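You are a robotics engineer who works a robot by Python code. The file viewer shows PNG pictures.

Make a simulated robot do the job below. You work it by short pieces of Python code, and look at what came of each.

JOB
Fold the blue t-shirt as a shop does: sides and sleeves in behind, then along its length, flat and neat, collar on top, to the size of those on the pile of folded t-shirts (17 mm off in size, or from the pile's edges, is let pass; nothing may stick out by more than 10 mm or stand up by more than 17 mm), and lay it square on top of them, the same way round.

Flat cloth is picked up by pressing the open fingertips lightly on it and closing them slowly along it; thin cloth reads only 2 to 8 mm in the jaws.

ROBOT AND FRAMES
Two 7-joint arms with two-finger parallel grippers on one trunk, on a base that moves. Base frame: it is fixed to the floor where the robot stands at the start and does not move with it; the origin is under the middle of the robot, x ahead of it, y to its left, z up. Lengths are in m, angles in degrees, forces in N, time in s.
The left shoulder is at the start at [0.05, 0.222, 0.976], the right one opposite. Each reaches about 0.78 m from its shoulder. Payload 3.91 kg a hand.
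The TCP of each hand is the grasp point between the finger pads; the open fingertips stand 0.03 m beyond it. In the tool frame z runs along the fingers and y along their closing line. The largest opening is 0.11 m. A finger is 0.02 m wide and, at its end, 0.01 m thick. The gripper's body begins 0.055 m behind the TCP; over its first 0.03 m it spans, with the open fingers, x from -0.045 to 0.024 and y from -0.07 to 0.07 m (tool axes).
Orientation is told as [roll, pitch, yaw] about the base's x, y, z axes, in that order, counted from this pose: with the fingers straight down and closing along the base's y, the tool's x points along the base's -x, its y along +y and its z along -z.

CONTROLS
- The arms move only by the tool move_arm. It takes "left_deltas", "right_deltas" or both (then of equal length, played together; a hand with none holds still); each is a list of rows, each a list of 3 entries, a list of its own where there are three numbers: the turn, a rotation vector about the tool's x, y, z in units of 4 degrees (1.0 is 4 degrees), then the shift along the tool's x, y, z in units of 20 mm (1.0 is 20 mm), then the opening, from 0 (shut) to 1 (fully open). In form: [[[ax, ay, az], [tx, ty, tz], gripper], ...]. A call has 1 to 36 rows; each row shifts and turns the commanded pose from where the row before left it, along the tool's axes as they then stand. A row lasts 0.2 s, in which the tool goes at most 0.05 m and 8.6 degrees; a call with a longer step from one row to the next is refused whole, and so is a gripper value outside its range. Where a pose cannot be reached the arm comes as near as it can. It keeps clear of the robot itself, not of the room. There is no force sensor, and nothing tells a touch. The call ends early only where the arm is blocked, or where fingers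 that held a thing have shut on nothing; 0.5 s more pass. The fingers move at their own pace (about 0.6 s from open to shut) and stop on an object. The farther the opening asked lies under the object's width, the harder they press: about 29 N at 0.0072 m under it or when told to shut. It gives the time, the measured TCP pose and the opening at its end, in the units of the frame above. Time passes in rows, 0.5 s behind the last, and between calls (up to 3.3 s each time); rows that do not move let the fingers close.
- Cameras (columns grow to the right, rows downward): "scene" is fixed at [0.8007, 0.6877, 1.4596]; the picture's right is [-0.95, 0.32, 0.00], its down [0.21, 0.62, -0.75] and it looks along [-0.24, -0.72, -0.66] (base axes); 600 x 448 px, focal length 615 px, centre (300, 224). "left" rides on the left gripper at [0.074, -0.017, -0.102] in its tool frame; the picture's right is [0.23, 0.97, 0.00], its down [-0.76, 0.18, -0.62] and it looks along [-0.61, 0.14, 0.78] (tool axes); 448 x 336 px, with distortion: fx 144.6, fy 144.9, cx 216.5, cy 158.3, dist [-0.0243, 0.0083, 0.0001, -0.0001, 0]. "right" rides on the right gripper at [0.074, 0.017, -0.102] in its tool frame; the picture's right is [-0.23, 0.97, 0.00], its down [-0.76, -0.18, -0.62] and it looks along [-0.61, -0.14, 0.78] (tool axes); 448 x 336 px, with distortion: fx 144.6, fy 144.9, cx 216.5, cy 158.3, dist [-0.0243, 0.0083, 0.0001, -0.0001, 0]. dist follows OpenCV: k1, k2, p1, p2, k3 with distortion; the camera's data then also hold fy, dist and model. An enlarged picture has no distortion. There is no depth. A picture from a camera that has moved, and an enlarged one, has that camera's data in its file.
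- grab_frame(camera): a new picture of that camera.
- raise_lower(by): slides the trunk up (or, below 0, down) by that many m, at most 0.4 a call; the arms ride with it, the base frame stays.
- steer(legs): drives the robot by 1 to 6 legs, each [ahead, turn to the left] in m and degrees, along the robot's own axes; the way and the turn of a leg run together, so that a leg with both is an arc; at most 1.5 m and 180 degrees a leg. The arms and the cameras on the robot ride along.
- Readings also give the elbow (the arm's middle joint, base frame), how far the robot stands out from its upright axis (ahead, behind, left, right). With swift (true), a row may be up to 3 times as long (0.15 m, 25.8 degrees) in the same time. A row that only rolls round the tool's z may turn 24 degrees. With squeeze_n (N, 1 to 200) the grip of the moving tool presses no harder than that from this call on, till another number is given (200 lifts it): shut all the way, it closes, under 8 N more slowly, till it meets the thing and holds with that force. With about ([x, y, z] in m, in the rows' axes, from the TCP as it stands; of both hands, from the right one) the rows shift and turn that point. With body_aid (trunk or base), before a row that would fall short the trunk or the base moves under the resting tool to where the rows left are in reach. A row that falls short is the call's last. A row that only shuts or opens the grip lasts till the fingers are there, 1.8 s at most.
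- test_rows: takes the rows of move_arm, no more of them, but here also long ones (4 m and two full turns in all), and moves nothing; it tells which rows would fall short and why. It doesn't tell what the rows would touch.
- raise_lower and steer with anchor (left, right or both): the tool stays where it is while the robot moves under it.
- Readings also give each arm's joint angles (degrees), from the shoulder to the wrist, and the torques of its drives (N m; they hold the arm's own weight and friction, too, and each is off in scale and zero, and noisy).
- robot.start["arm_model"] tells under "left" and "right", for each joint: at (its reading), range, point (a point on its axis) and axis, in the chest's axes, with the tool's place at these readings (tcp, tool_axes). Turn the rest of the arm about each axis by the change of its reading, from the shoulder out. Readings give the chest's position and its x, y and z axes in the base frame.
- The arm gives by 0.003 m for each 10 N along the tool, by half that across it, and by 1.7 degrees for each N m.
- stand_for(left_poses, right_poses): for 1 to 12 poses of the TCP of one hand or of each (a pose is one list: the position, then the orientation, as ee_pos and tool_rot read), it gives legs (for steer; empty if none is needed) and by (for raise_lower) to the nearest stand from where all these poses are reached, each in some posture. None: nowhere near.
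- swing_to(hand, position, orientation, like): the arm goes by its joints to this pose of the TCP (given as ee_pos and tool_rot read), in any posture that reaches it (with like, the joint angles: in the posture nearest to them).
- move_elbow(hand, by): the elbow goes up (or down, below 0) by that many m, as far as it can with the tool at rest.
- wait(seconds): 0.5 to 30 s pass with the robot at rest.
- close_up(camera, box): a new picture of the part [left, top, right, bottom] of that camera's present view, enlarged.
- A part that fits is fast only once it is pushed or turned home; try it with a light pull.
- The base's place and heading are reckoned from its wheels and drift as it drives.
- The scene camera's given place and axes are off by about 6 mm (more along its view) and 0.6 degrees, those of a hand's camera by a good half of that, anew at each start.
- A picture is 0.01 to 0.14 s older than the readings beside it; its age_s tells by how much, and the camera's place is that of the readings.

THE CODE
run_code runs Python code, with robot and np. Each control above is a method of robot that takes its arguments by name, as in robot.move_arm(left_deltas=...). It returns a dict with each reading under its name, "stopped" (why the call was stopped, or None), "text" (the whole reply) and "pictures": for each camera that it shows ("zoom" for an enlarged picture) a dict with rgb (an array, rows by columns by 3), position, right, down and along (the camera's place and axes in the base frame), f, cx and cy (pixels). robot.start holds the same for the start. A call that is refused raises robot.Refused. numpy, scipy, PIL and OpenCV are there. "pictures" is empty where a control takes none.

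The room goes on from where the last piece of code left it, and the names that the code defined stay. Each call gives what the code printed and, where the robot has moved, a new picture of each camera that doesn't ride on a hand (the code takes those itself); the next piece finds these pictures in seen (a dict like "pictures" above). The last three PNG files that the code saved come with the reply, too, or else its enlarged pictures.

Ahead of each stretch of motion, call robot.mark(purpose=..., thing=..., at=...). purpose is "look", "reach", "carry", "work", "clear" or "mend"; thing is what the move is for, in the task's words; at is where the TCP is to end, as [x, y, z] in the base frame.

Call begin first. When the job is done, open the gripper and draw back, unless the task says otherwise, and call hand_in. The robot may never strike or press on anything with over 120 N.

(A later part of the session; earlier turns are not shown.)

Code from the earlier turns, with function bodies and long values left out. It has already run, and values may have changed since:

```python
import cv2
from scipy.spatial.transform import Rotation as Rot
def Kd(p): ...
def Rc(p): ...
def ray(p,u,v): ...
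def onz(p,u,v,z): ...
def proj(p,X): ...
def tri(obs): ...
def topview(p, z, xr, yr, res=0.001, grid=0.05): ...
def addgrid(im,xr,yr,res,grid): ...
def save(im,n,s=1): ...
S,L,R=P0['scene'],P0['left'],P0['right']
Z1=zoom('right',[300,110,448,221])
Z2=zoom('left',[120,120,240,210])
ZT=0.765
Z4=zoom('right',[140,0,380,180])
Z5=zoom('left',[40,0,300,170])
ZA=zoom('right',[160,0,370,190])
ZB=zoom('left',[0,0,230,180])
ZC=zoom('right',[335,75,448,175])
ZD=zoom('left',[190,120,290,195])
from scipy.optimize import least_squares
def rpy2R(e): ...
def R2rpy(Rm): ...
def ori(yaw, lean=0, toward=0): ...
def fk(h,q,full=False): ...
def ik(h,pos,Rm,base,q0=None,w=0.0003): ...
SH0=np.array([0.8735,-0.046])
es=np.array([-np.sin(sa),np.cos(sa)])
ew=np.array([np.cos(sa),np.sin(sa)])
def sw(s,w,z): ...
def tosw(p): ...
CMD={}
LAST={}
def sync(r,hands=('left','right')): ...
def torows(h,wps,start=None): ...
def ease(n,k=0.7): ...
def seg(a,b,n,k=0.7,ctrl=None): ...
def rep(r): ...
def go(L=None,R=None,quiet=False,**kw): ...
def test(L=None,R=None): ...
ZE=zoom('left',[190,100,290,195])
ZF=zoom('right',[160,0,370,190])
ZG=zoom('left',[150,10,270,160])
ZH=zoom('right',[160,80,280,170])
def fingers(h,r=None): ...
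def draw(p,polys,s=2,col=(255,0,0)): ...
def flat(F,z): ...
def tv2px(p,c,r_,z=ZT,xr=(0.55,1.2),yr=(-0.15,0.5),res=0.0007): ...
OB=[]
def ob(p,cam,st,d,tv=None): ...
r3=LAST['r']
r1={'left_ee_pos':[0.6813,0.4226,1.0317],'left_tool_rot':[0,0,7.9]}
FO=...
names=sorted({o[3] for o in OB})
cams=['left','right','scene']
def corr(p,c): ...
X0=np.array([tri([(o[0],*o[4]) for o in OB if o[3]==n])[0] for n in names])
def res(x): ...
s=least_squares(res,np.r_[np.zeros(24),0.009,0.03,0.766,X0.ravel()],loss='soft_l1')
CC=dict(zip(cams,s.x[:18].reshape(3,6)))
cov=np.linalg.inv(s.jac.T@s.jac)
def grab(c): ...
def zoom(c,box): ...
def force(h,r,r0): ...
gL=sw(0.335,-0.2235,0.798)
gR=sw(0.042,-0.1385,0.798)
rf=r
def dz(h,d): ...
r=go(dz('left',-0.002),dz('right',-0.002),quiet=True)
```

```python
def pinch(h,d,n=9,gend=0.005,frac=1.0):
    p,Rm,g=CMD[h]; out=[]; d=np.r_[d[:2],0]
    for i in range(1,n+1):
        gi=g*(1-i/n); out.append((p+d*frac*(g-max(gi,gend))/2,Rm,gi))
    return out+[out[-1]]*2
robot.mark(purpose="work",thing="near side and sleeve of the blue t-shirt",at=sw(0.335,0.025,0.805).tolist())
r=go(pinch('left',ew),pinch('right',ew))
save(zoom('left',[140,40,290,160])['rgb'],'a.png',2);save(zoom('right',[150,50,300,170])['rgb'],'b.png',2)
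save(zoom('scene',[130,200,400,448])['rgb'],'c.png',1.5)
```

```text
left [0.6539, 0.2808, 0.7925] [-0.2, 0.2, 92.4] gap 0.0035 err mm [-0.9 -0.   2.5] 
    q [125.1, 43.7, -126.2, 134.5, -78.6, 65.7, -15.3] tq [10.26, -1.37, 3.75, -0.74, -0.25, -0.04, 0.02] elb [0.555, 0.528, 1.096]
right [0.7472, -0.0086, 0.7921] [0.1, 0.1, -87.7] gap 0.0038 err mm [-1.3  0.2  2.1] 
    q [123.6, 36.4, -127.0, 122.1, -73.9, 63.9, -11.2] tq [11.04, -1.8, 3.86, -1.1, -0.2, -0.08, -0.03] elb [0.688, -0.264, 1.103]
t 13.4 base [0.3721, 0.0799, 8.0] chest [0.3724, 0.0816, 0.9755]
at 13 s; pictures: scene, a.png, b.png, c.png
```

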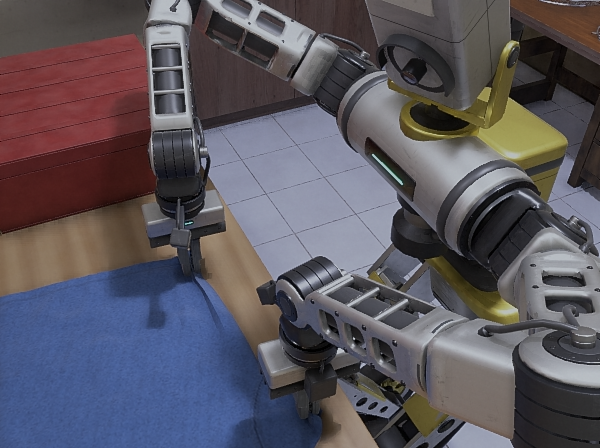

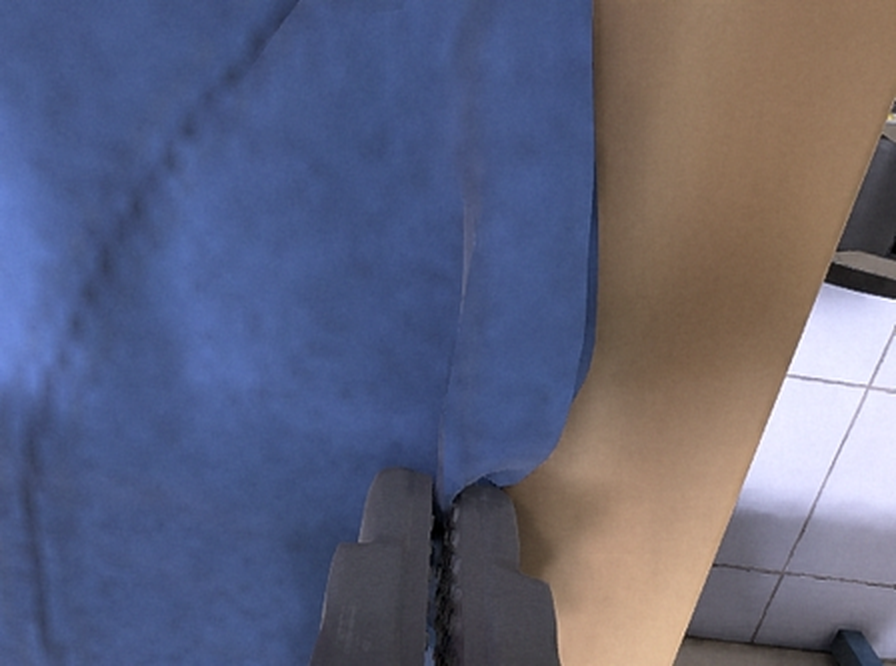

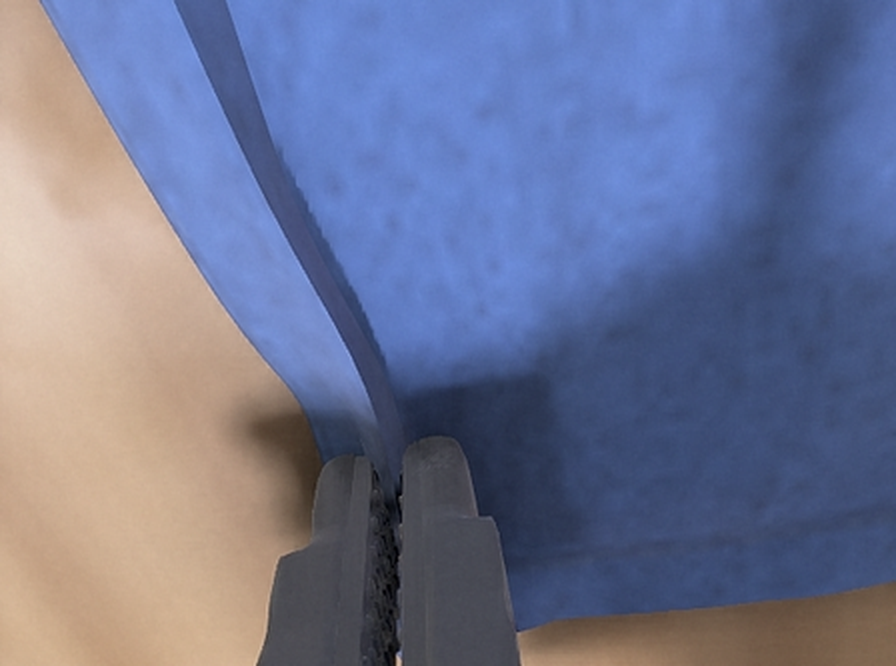

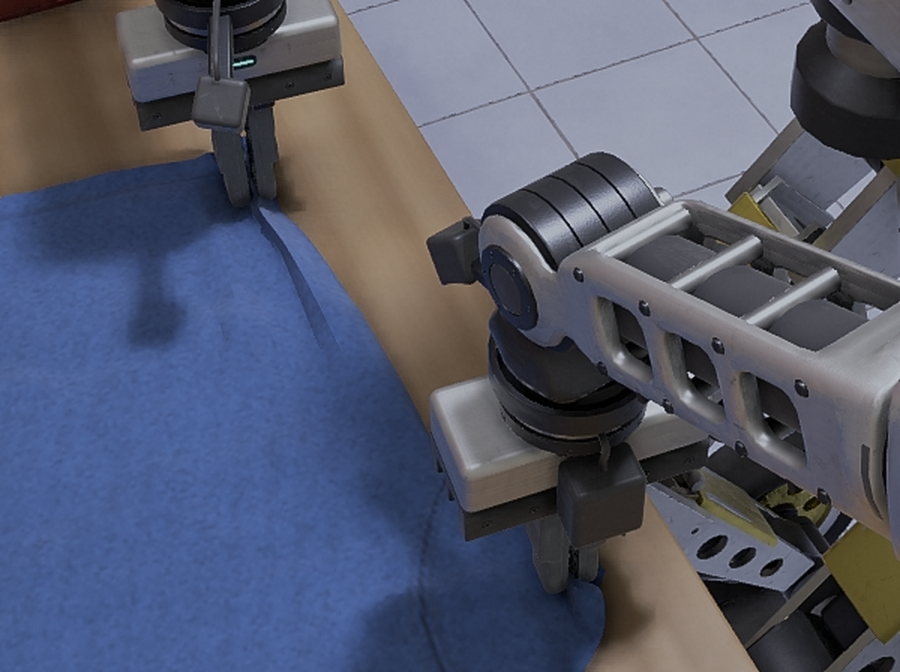

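```python
Z0=0.7625
def tip(p,Rm,g): return (np.array(p)-0.03*Rm[:,2],Rm,g)
def arc(s,w0,m,hmax,hend,yaw,lean,ths,thend=180):
    out=[];r_=m-w0
    for th in ths:
        a=np.radians(th); f=th/thend
        z=Z0+hmax*np.sin(a)**0.9*(1 if th<180 else 0)+hend*f
        l=lean*np.clip((th-30)/(thend-30),0,1)
        out.append(tip(sw(s,m-r_*np.cos(a),z),ori(yaw,l,2.2),0))
    return out
ths=[8,20,33,46,60,75,90]
Lw=arc(0.335,-0.206,-0.092,0.095,0.012,92.2,20,ths); Rw=arc(0.042,-0.1245,-0.092,0.032,0.012,-87.8,30,ths)
r=go(Lw,Rw)
save(grab('left')['rgb'],'l.png',2);save(grab('right')['rgb'],'r.png',2)
save(zoom('scene',[60,200,380,448])['rgb'],'c.png',1.5)
```

```text
left [0.7726, 0.2856, 0.8937] [7.8, 0.0, 92.2] gap 0.0035 err mm [-0.3  0.2  0.5] 
    q [125.0, 32.2, -117.6, 96.2, -55.6, 85.9, -42.1] tq [17.43, -0.48, 6.45, -1.69, 0.32, 0.04, 0.08] elb [0.589, 0.482, 1.119]
right [0.7855, -0.0073, 0.8307] [-12.0, 0.0, -87.7] gap 0.0038 err mm [-0.7  0.   0.9] 
    q [120.2, 34.5, -121.5, 103.4, -57.1, 78.0, -28.5] tq [14.81, -2.28, 5.35, -1.13, 0.04, 0.01, 0.03] elb [0.698, -0.253, 1.096]
t 15.3 base [0.3721, 0.0799, 8.0] chest [0.3728, 0.0818, 0.9765]
at 16 s; pictures: scene, l.png, r.png, c.png
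```

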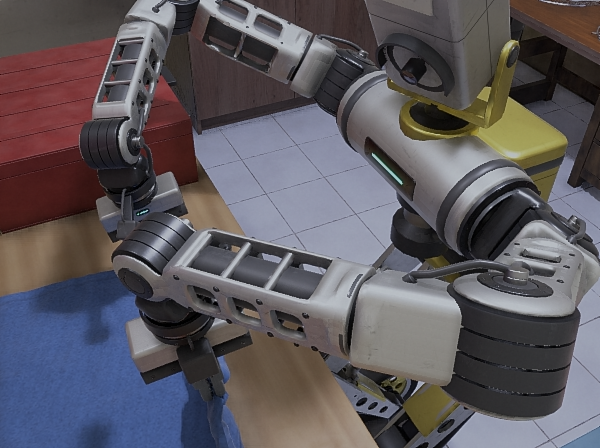

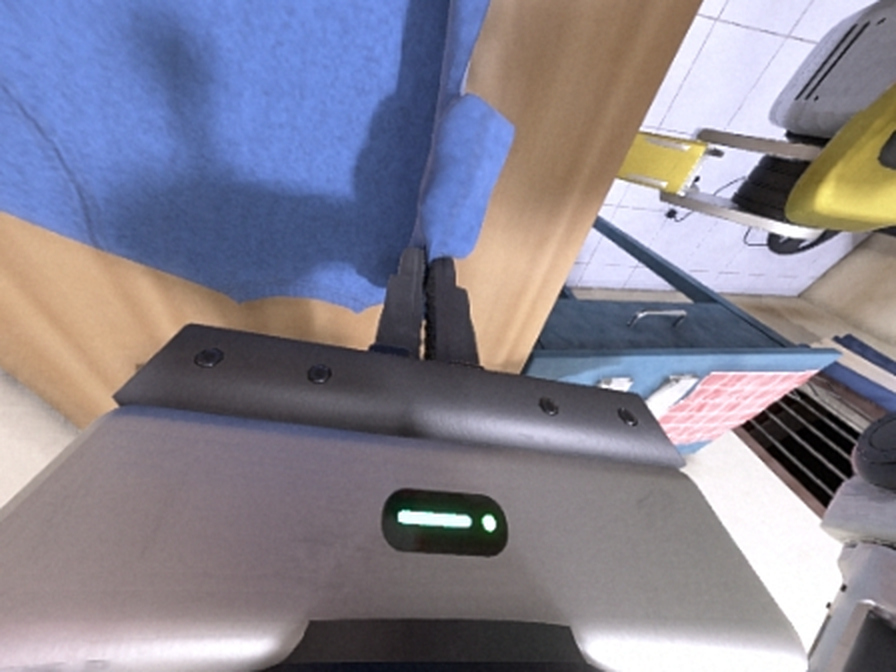

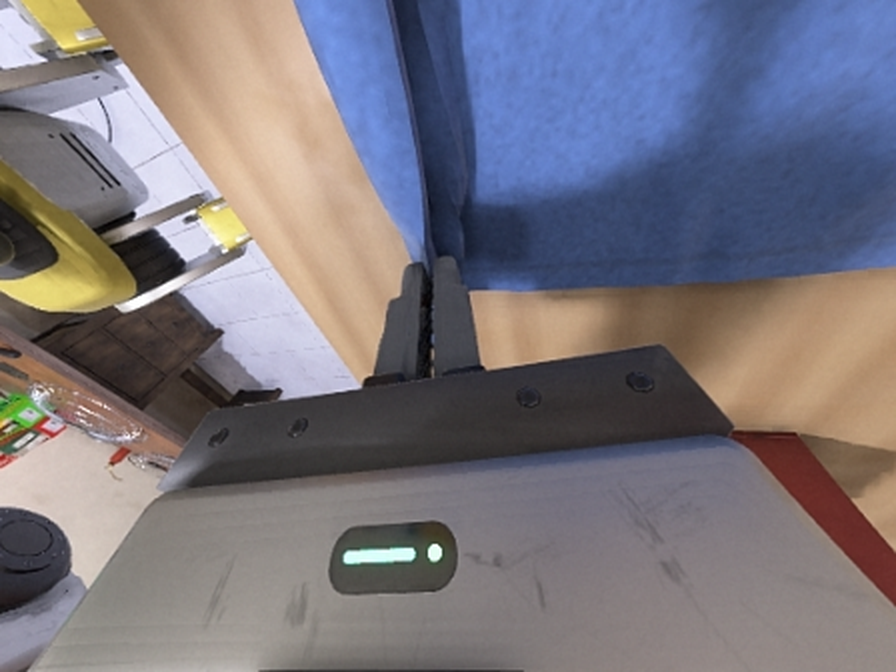

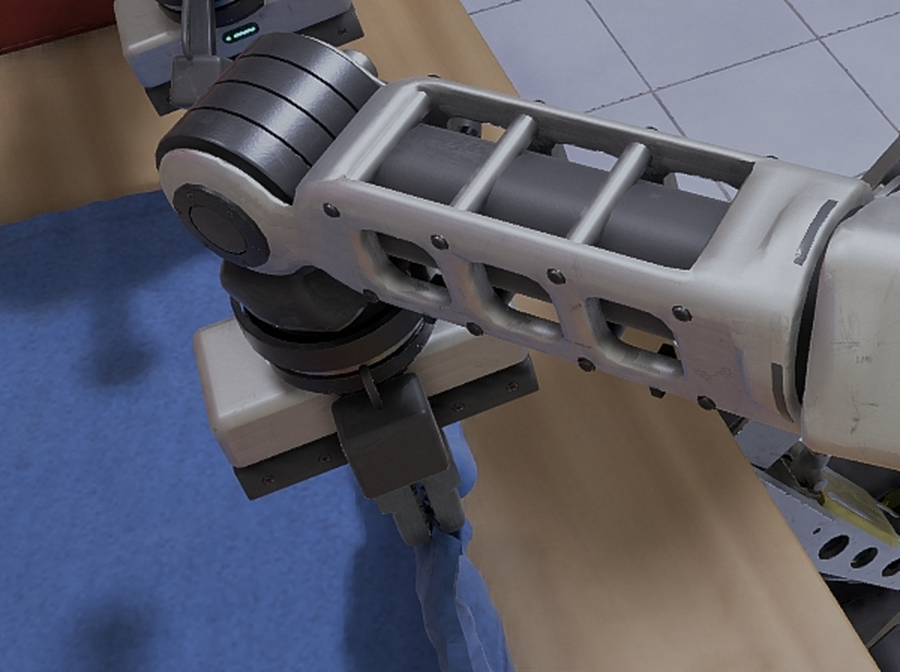

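```python
ths=[104,118,132,145,157,168,176,180]
Lw=arc(0.335,-0.206,-0.092,0.095,0.012,92.2,20,ths); Rw=arc(0.042,-0.1245,-0.092,0.032,0.014,-87.8,30,ths)
r=go(Lw,Rw)
save(grab('left')['rgb'],'l.png',2);save(grab('right')['rgb'],'r.png',2)
save(zoom('scene',[30,200,350,448])['rgb'],'c.png',1.5)
```

```text
left [0.8929, 0.2905, 0.8034] [20.0, -0.2, 92.4] gap 0.0035 err mm [0.  0.5 0.7] 
    q [99.5, 6.9, -118.4, 38.2, -55.4, 100.0, -68.7] tq [22.27, 0.22, 3.74, -1.77, 0.37, 0.31, -0.03] elb [0.681, 0.368, 1.016]
right [0.827, -0.0059, 0.8024] [-30.2, -0.1, -87.8] gap 0.0038 err mm [-0.4 -0.2 -0.1] 
    q [107.5, 25.0, -121.7, 75.7, -45.5, 92.7, -44.6] tq [17.51, -1.12, 4.97, -1.04, 0.16, 0.27, 0.03] elb [0.733, -0.203, 1.05]
t 18.1 base [0.3721, 0.0799, 8.0] chest [0.373, 0.0817, 0.9762]
at 18 s; pictures: scene, l.png, r.png, c.png
```

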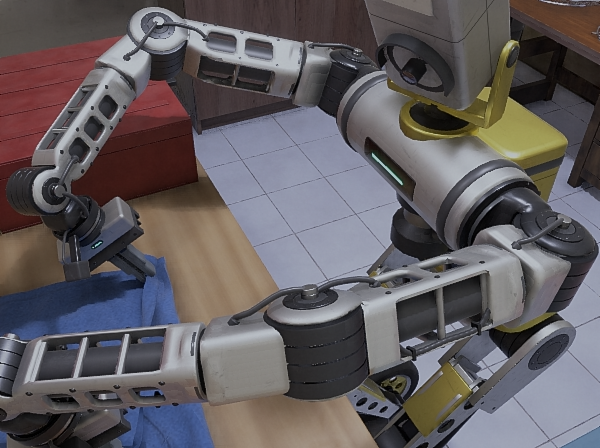

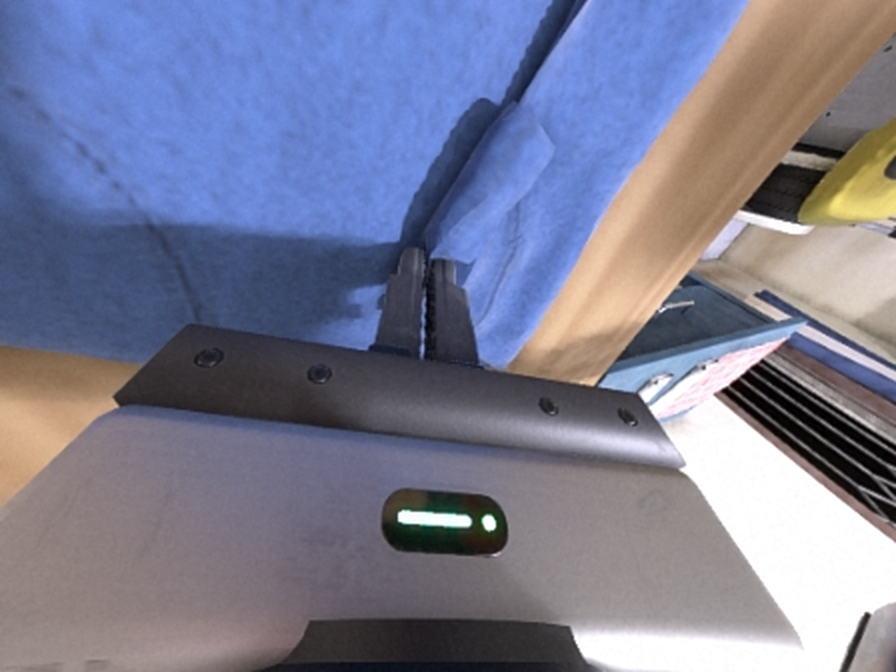

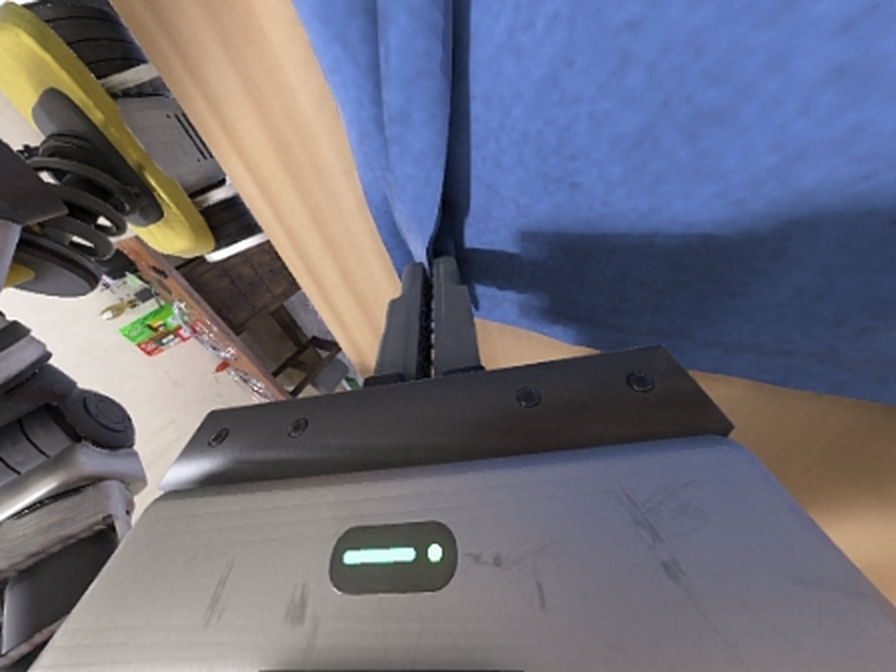

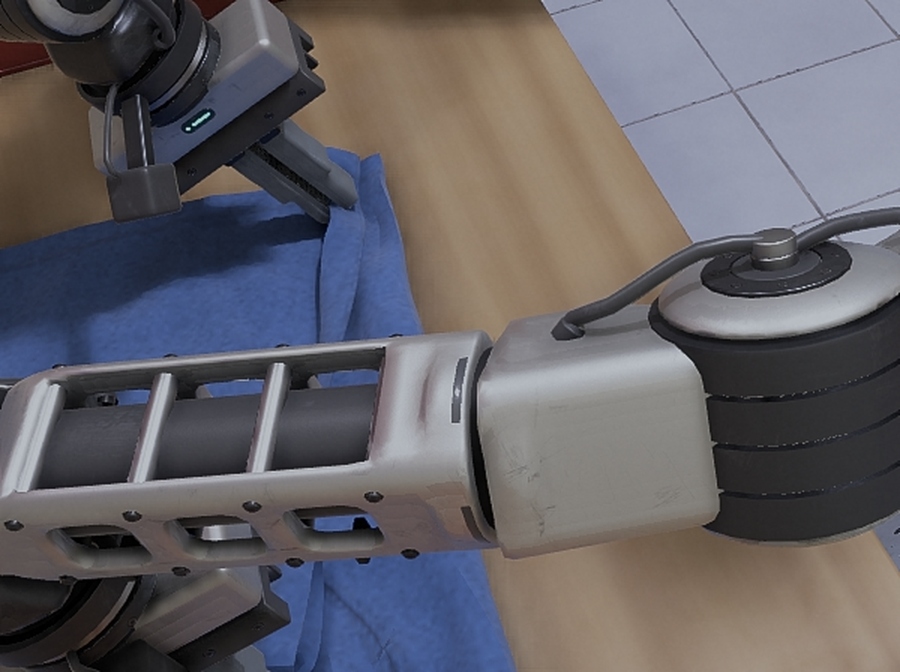

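```python
def fview(p,z,O,ea,eb,ar,br,res=0.0006,grid=0.02,lines=()):
    # picture: up=+ea, left=+eb
    A,B=np.meshgrid(np.arange(ar[1],ar[0],-res),np.arange(br[1],br[0],-res),indexing='ij')
    P=np.c_[np.array(O)[None,:2]+A.reshape(-1,1)*ea+B.reshape(-1,1)*eb,np.full(A.size,z)]
    uv=(proj(p,P)-0.5).astype(np.float32)
    im=np.ascontiguousarray(cv2.remap(p['rgb'],uv[:,0].reshape(A.shape),uv[:,1].reshape(A.shape),cv2.INTER_CUBIC))
    ov=im.copy()
    av=np.arange(np.ceil(ar[0]/grid)*grid,ar[1],grid);bv=np.arange(np.ceil(br[0]/grid)*grid,br[1],grid)
    for a in av:
        for b in bv: cv2.circle(im,(int(round((br[1]-b)/res)),int(round((ar[1]-a)/res))),1,(255,255,0),-1)
    for a in av: cv2.putText(im,f'{a*1000:.0f}',(2,int((ar[1]-a)/res)+4),0,0.38,(255,255,0),1)
    for b in bv: cv2.putText(im,f'{b*1000:.0f}',(int((br[1]-b)/res)-10,11),0,0.36,(255,255,0),1)
    for l in lines:
        cv2.polylines(im,[np.array([[(br[1]-b)/res,(ar[1]-a)/res] for a,b in l]).round().astype(np.int32)],False,(255,0,0),1)
    return im
def sview(p,z=0.767,wr=(-0.14,0.14),sr=(-0.04,0.5),res=0.0005,lines=None):
    return fview(p,z,SH0,ew,es,wr,sr,res,lines=lines if lines is not None else [[(-0.091,0),(-0.091,0.46)],[(0.089,0),(0.089,0.46)]])
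save(sview(zoom('scene',[30,200,350,448])),'a.png')
save(sview(zoom('left',[120,0,400,200])),'b.png')
save(sview(zoom('right',[100,0,340,180])),'c.png')
```

```text
at 18 s; pictures: a.png, b.png, c.png
```

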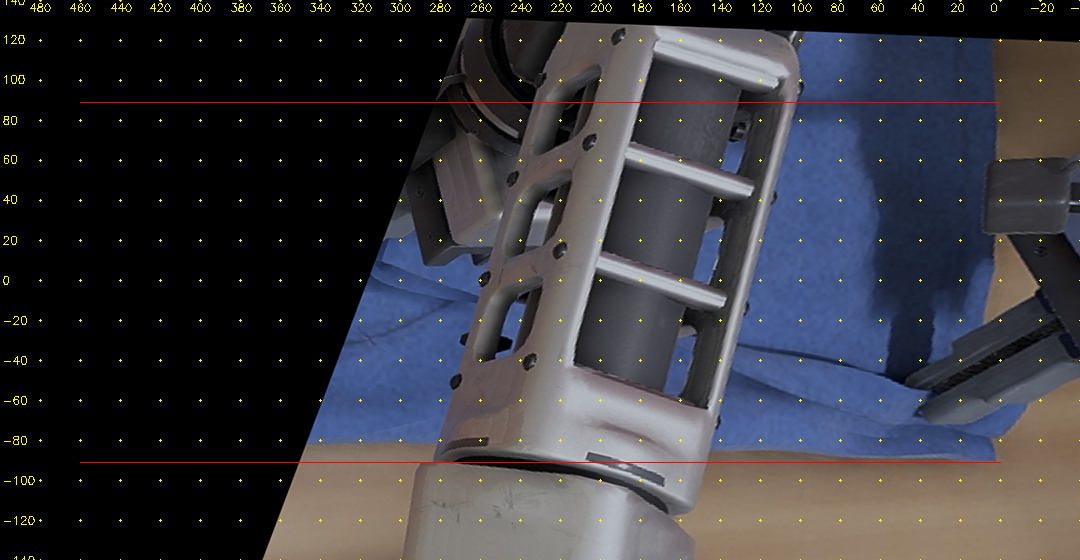

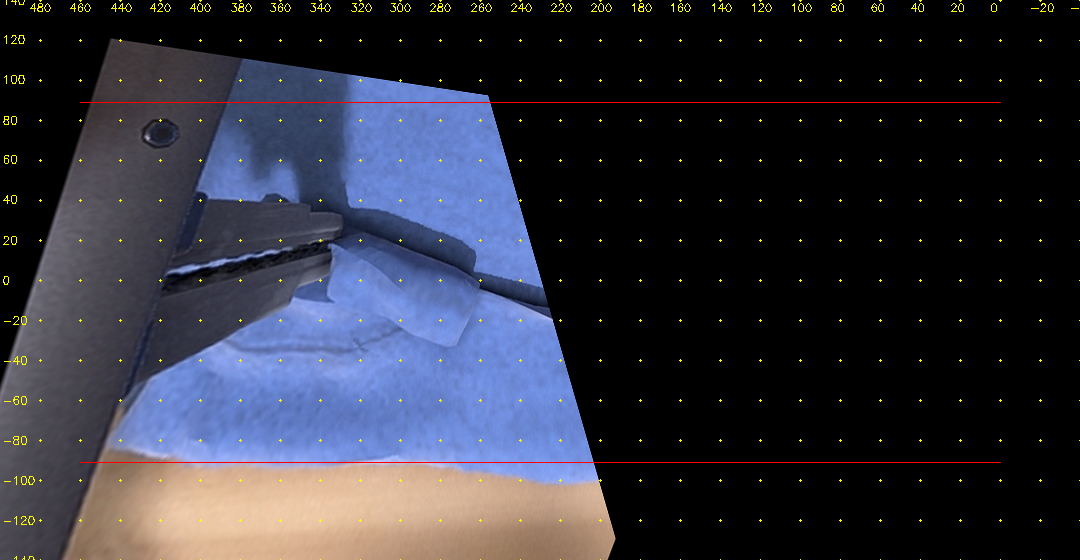

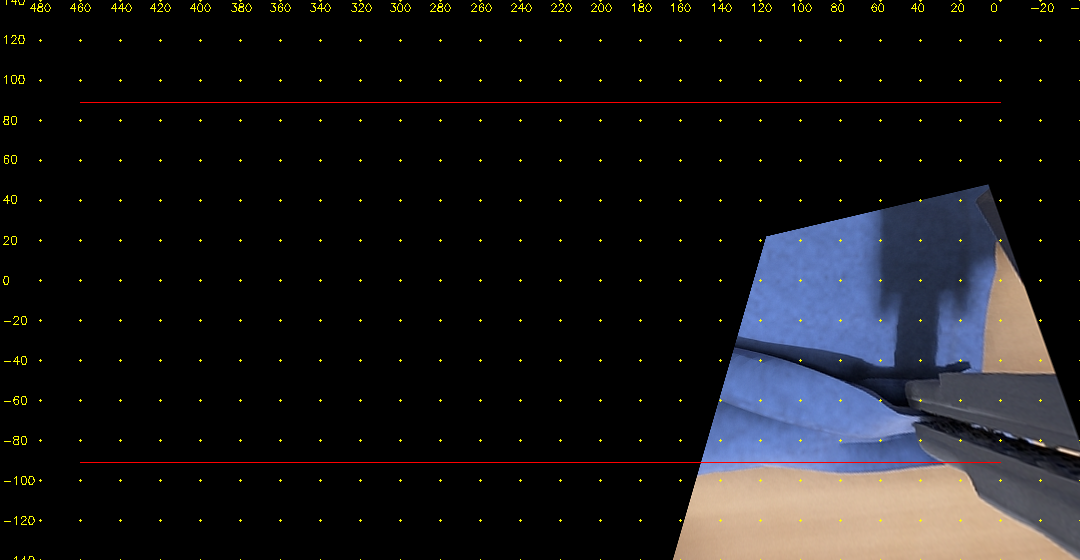

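```python
def openup(h,d,g1,n=3,g0=0.004):
    # the finger on side d stays where it is
    p,Rm,g=CMD[h]; y=Rm[:,1]*np.sign(Rm[:2,1]@np.array(d[:2]))
    return [(p-y*(g1-g0)*i/n/2,Rm,g0+(g1-g0)*i/n) for i in range(1,n+1)]
r=go(openup('left',ew,0.04),openup('right',ew,0.035))
save(grab('left')['rgb'],'l.png',2);save(grab('right')['rgb'],'r.png',2)
save(zoom('scene',[30,200,350,448])['rgb'],'c.png',1.5)
```

```text
left [0.8758, 0.2896, 0.8088] [20.0, -0.3, 92.3] gap 0.0405 err mm [-0.2  0.3 -0. ] 
    q [102.4, 11.5, -118.0, 48.9, -55.2, 97.8, -63.8] tq [22.76, 0.22, 4.91, -1.91, 0.42, 0.26, -0.04] elb [0.673, 0.391, 1.03]
right [0.8138, -0.0065, 0.8108] [-30.1, -0.1, -87.7] gap 0.0348 err mm [-0.2 -0.2  0.6] 
    q [109.3, 26.7, -121.3, 80.3, -45.4, 92.0, -42.3] tq [17.19, -0.59, 5.18, -1.17, 0.27, 0.25, -0.02] elb [0.729, -0.213, 1.057]
t 19.1 base [0.3721, 0.0799, 8.0] chest [0.373, 0.0817, 0.9762]
at 19 s; pictures: scene, l.png, r.png, c.png
```

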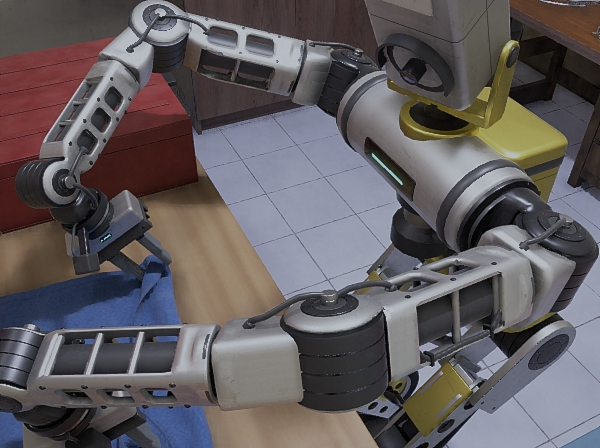

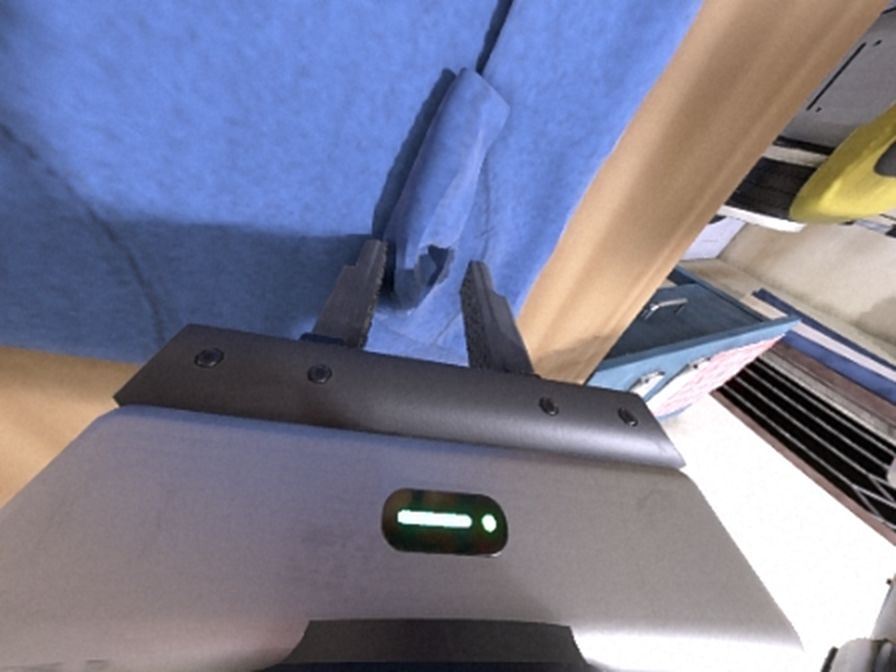

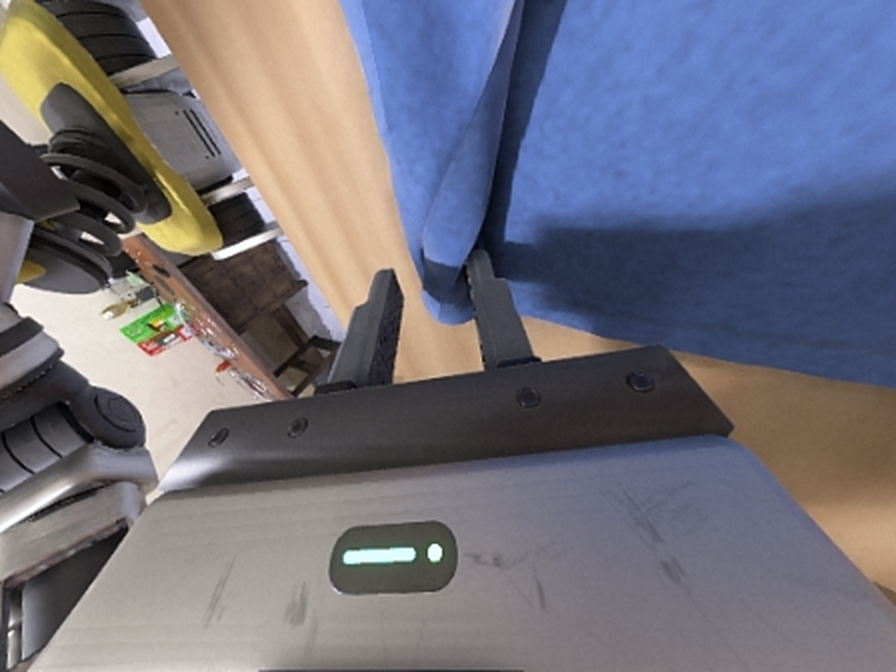

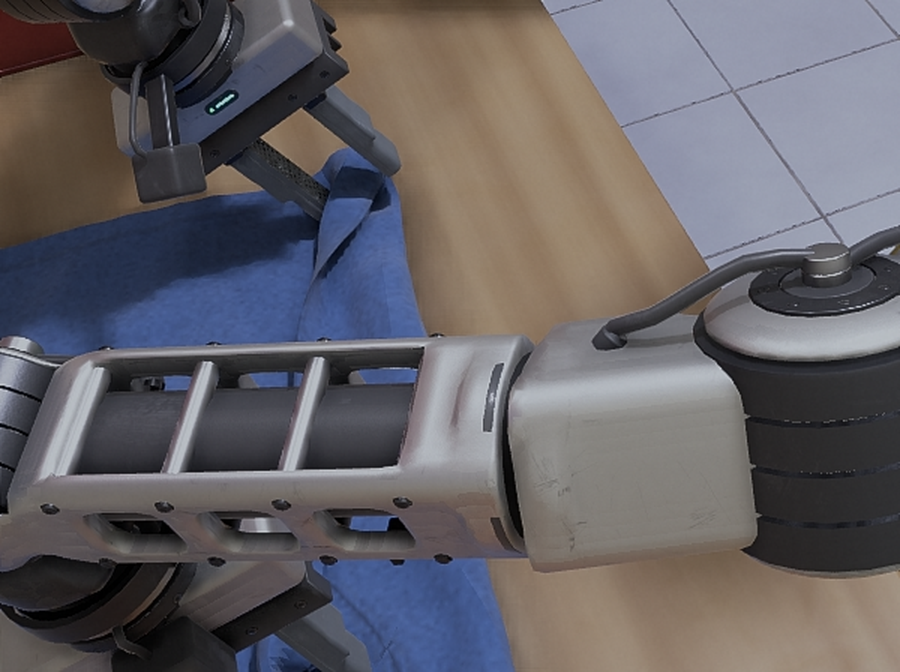

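```python
def trail(s,w,h,yaw,lean,g,sg=1):
    # pose with the trailing finger's inner tip edge at (s,w,Z0+h); sg=+1 sweeps toward +w
    Rm=ori(yaw,lean,2.2); y=Rm[:,1]*np.sign(Rm[:2,1]@ew)*sg
    return (sw(s,w,Z0+h)+y*g/2-0.03*Rm[:,2],Rm,g)
Lw=[trail(0.330,-0.022,0.022,92.2,13,0.045),trail(0.326,-0.024,0.015,92.2,6,0.05),trail(0.324,-0.02,0.010,92.2,0,0.055)]+[trail(0.324,w,0.009,92.2,0,0.055) for w in (-0.008,0.006,0.02,0.034,0.048,0.06,0.068)]
Rw=[trail(0.040,-0.094,0.027,-87.8,20,0.04),trail(0.038,-0.095,0.02,-87.8,10,0.045),trail(0.036,-0.092,0.014,-87.8,3,0.05)]+[trail(0.036,w,h,-87.8,0,0.055) for w,h in ((-0.082,0.012),(-0.07,0.011),(-0.058,0.010),(-0.046,0.009),(-0.034,0.009),(-0.024,0.009),(-0.016,0.009))]
r=go(Lw,Rw)
save(grab('left')['rgb'],'l.png',2);save(grab('right')['rgb'],'r.png',2)
save(zoom('scene',[30,200,350,448])['rgb'],'c.png',1.5)
```

```text
Traceback (most recent call last):
  File "code20", line 7, in <module>
    r=go(Lw,Rw)
  File "code9", line 28, in go
    r=robot.move_arm(**a,**kw)
Refused: row 1 steps farther than a row can; nothing moved
at 19 s; pictures: scene
```

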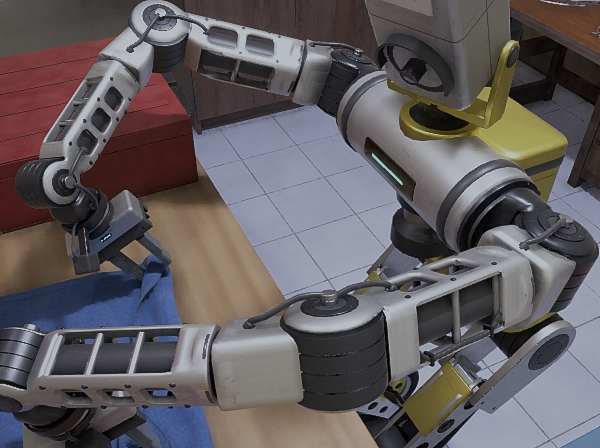

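```python
Lw=[trail(0.332,-0.021,0.024,92.2,15,0.044),trail(0.328,-0.023,0.019,92.2,10,0.048),trail(0.326,-0.024,0.014,92.2,5,0.052),trail(0.324,-0.02,0.010,92.2,0,0.056)]+[trail(0.324,w,0.009,92.2,0,0.056) for w in (-0.008,0.006,0.02,0.034,0.048,0.06,0.068)]
Rw=[trail(0.041,-0.094,0.029,-87.8,23,0.039),trail(0.039,-0.095,0.024,-87.8,16,0.043),trail(0.038,-0.095,0.019,-87.8,9,0.047),trail(0.036,-0.092,0.014,-87.8,3,0.051)]+[trail(0.036,w,h,-87.8,0,0.055) for w,h in ((-0.082,0.012),(-0.07,0.011),(-0.058,0.010),(-0.046,0.009),(-0.034,0.009),(-0.024,0.009),(-0.016,0.009))]
r=go(Lw,Rw)
save(grab('left')['rgb'],'l.png',2);save(grab('right')['rgb'],'r.png',2)
save(zoom('scene',[30,200,350,448])['rgb'],'c.png',1.5)
```

```text
left [0.9571, 0.281, 0.8015] [0.1, 0.0, 92.2] gap 0.0564 err mm [ 0.1 -0.4  0. ] 
    q [100.2, 5.8, -117.5, 38.1, -62.7, 82.5, -67.8] tq [23.56, 0.98, 4.01, -1.9, 0.03, -0.13, 0.07] elb [0.682, 0.362, 1.02]
right [0.8837, -0.0097, 0.8019] [-0.1, 0.0, -87.7] gap 0.0548 err mm [ 0.1 -0.1  0.4] 
    q [114.7, 29.7, -123.8, 88.4, -66.8, 71.1, -35.9] tq [16.65, -1.49, 5.46, -1.15, -0.07, -0.09, 0.03] elb [0.717, -0.229, 1.078]
t 21.9 base [0.3721, 0.0799, 8.0] chest [0.373, 0.0817, 0.9764]
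at 22 s; pictures: scene, l.png, r.png, c.png
```

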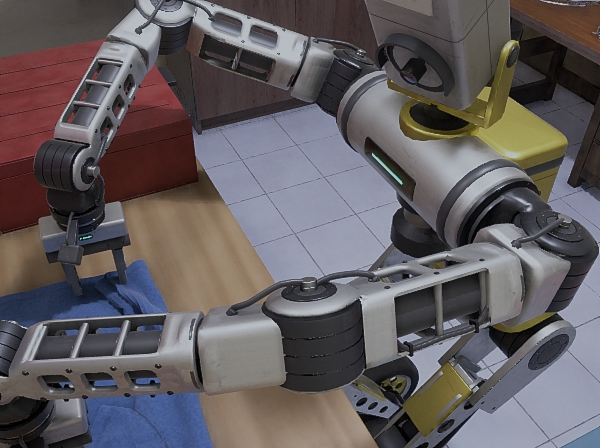

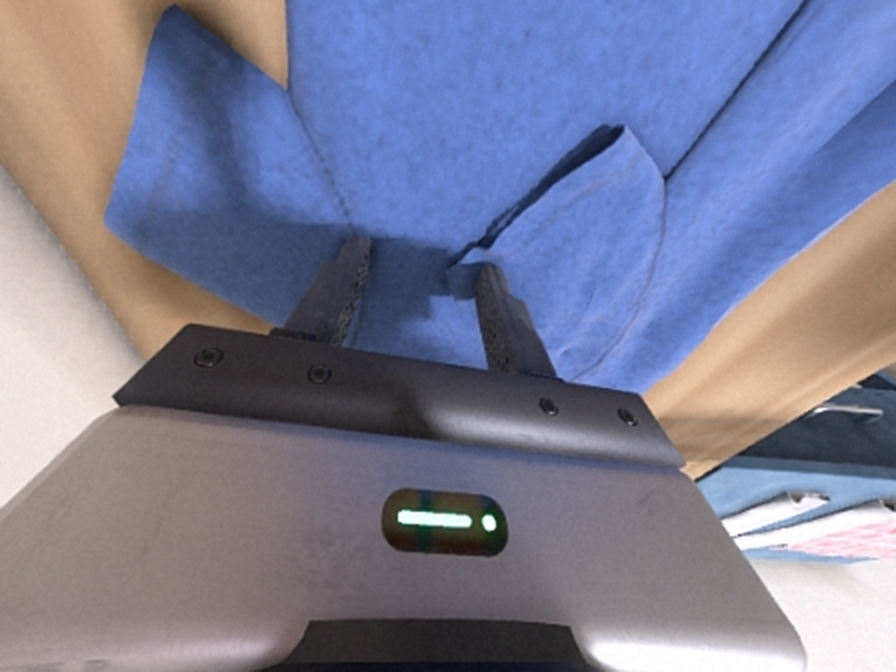

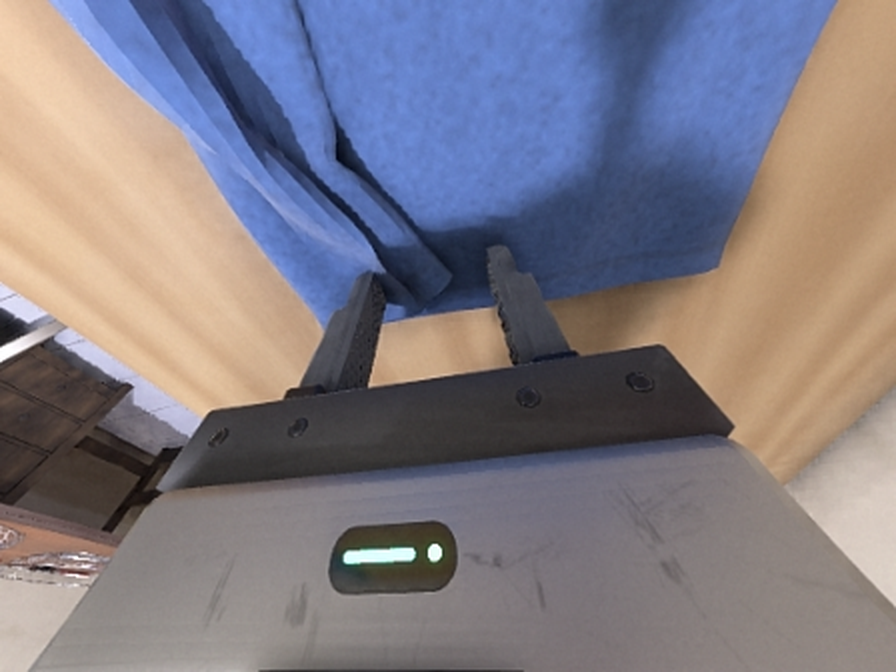

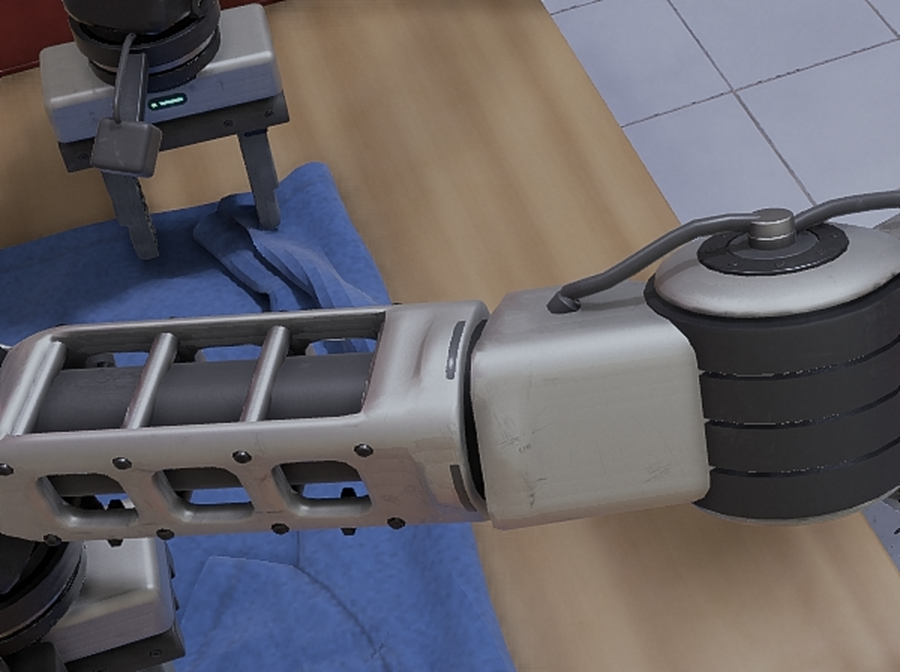

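```python
save(sview(zoom('scene',[30,200,350,448])),'a.png')
pr=zoom('right',[20,0,300,210]);save(sview(pr,sr=(-0.04,0.2),res=0.0003),'b.png')
save(zoom('right',[80,30,260,170])['rgb'],'c.png',2)
```

```text
at 22 s; pictures: a.png, b.png, c.png
```

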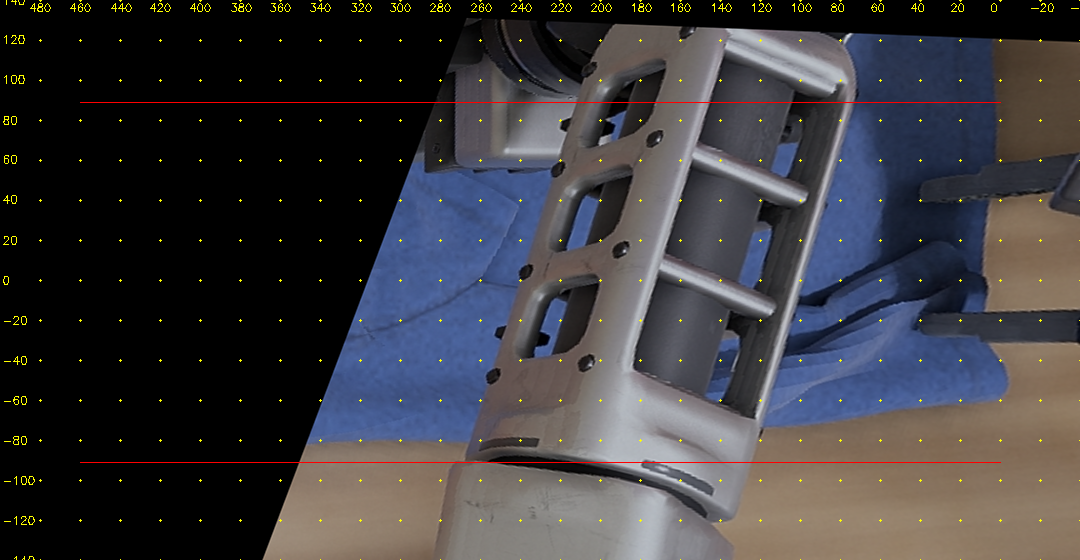

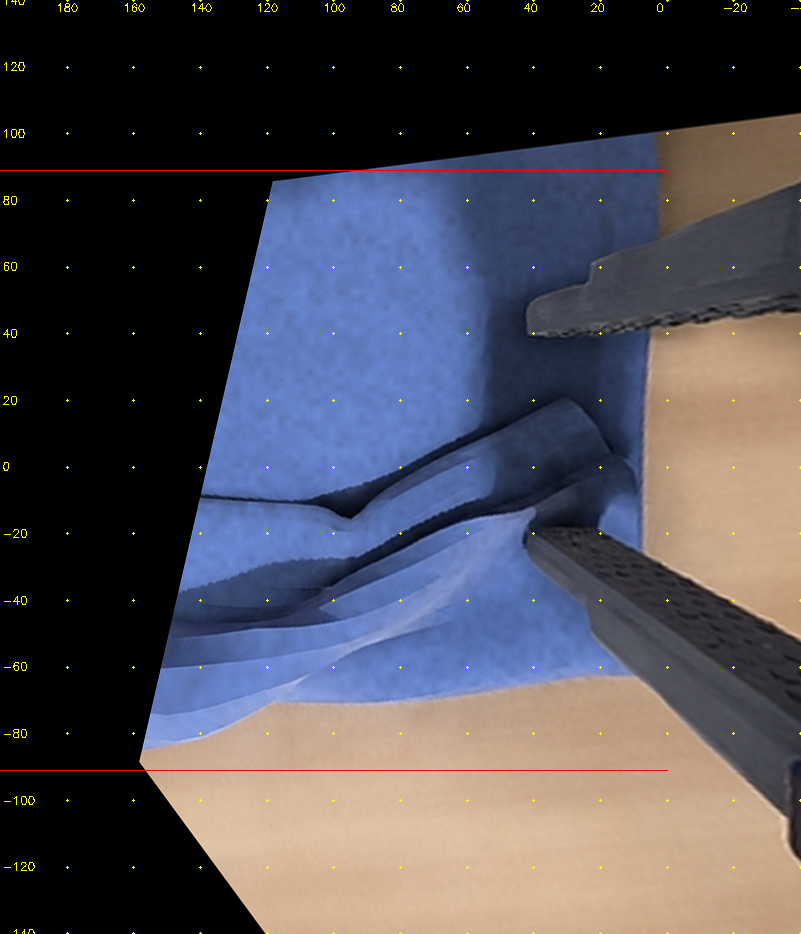

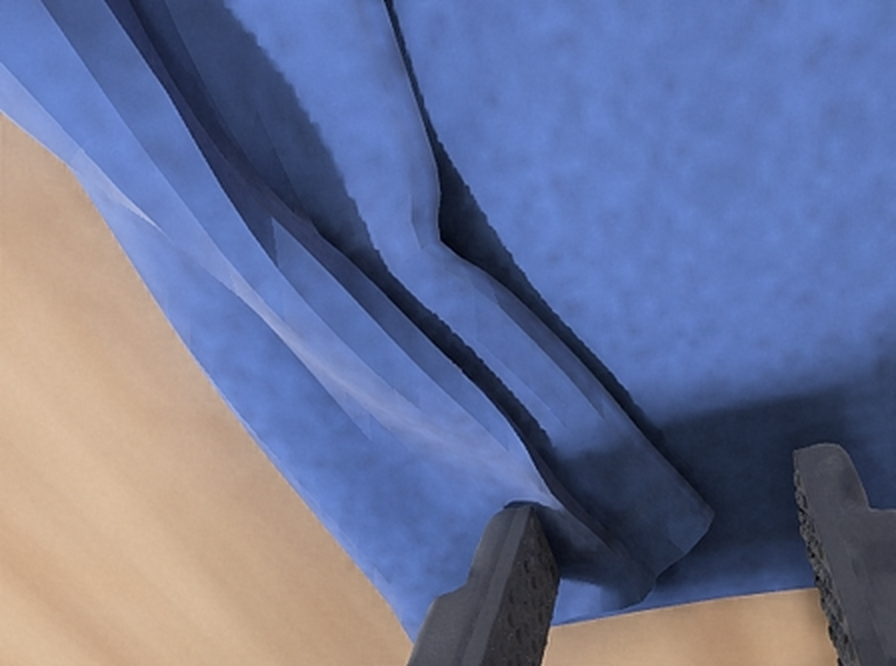

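```python
robot.mark(purpose="mend",thing="near side fold at the hem of the blue t-shirt",at=sw(0.036,-0.02,0.801).tolist())
Rw=[trail(0.036,w,0.008,-87.8,0,0.039-w) for w in (-0.022,-0.03,-0.038,-0.046,-0.052)]
r=go(None,Rw)
pr=zoom('right',[20,0,300,210]);save(sview(pr,sr=(-0.04,0.2),res=0.0003),'b.png')
save(zoom('scene',[60,230,220,350])['rgb'],'c.png',1.5)
```

```text
left [0.9571, 0.2817, 0.8017] [0.0, -0.1, 92.3] gap 0.0564 err mm [0.1 0.3 0.2] 
    q [100.3, 5.9, -117.5, 38.3, -62.8, 82.5, -67.8] tq [23.74, 0.29, 4.25, -1.9, 0.17, -0.05, 0.03] elb [0.682, 0.363, 1.02]
right [0.8652, -0.0108, 0.8006] [0.0, 0.0, -87.6] gap 0.0907 err mm [-0.4 -0.5  0.1] 
    q [117.0, 30.9, -125.7, 93.8, -66.9, 69.2, -33.0] tq [16.24, -0.96, 5.32, -1.38, -0.07, -0.08, 0.02] elb [0.711, -0.235, 1.086]
t 23.2 base [0.3721, 0.0799, 8.0] chest [0.373, 0.0817, 0.9762]
at 23 s; pictures: scene, b.png, c.png
```

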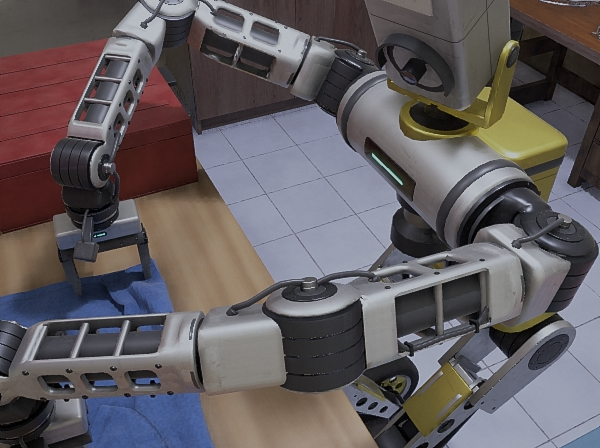

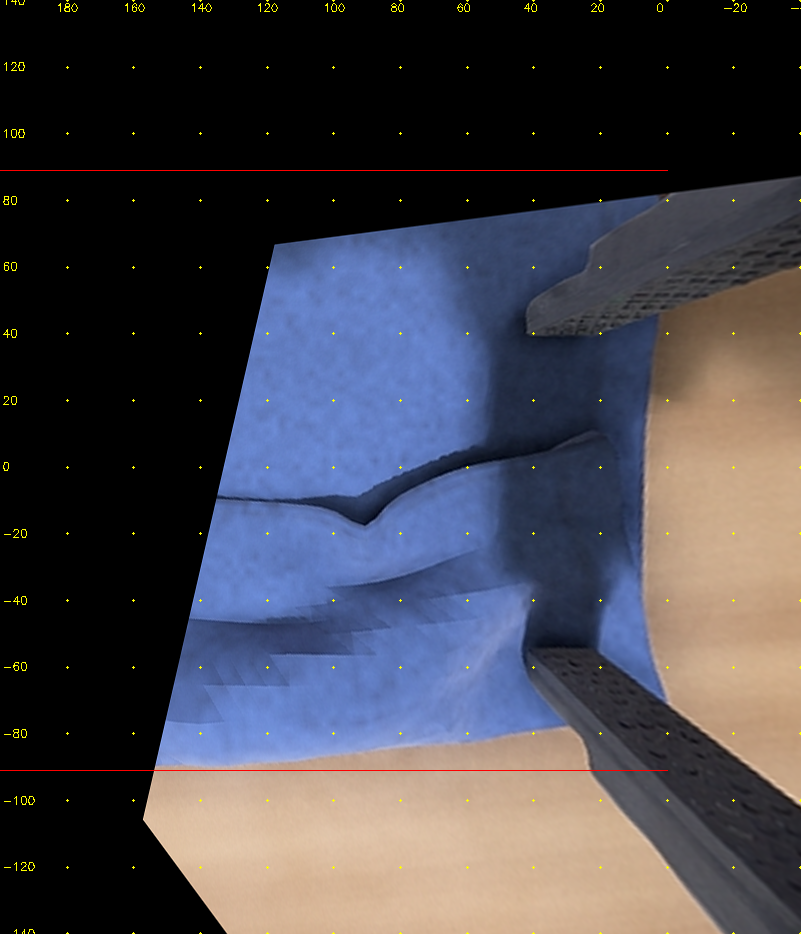

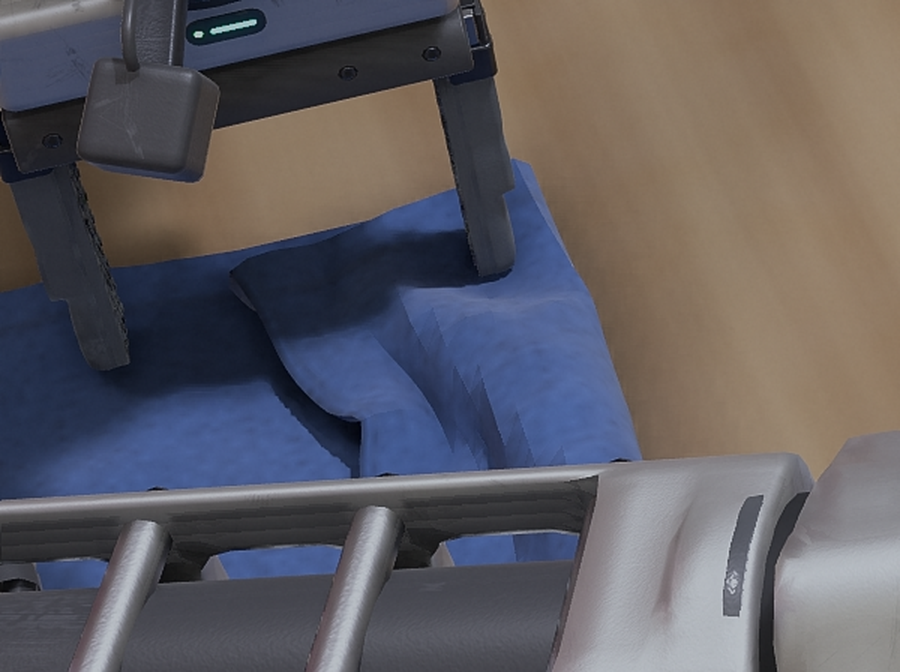

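```python
Rw=[trail(0.036,w,0.008,-87.8,0,min(0.11,0.039-w)) for w in (-0.059,-0.066,-0.072,-0.077)]
r=go(None,Rw,quiet=True)
pr=zoom('right',[20,0,300,210]);save(sview(pr,sr=(-0.04,0.2),res=0.0003),'b.png')
save(zoom('scene',[60,230,220,350])['rgb'],'c.png',1.5)
save(sview(zoom('left',[40,0,448,210]),wr=(-0.14,0.28),sr=(0.1,0.5)),'a.png')
```

```text
at 24 s; pictures: scene, b.png, c.png, a.png
```

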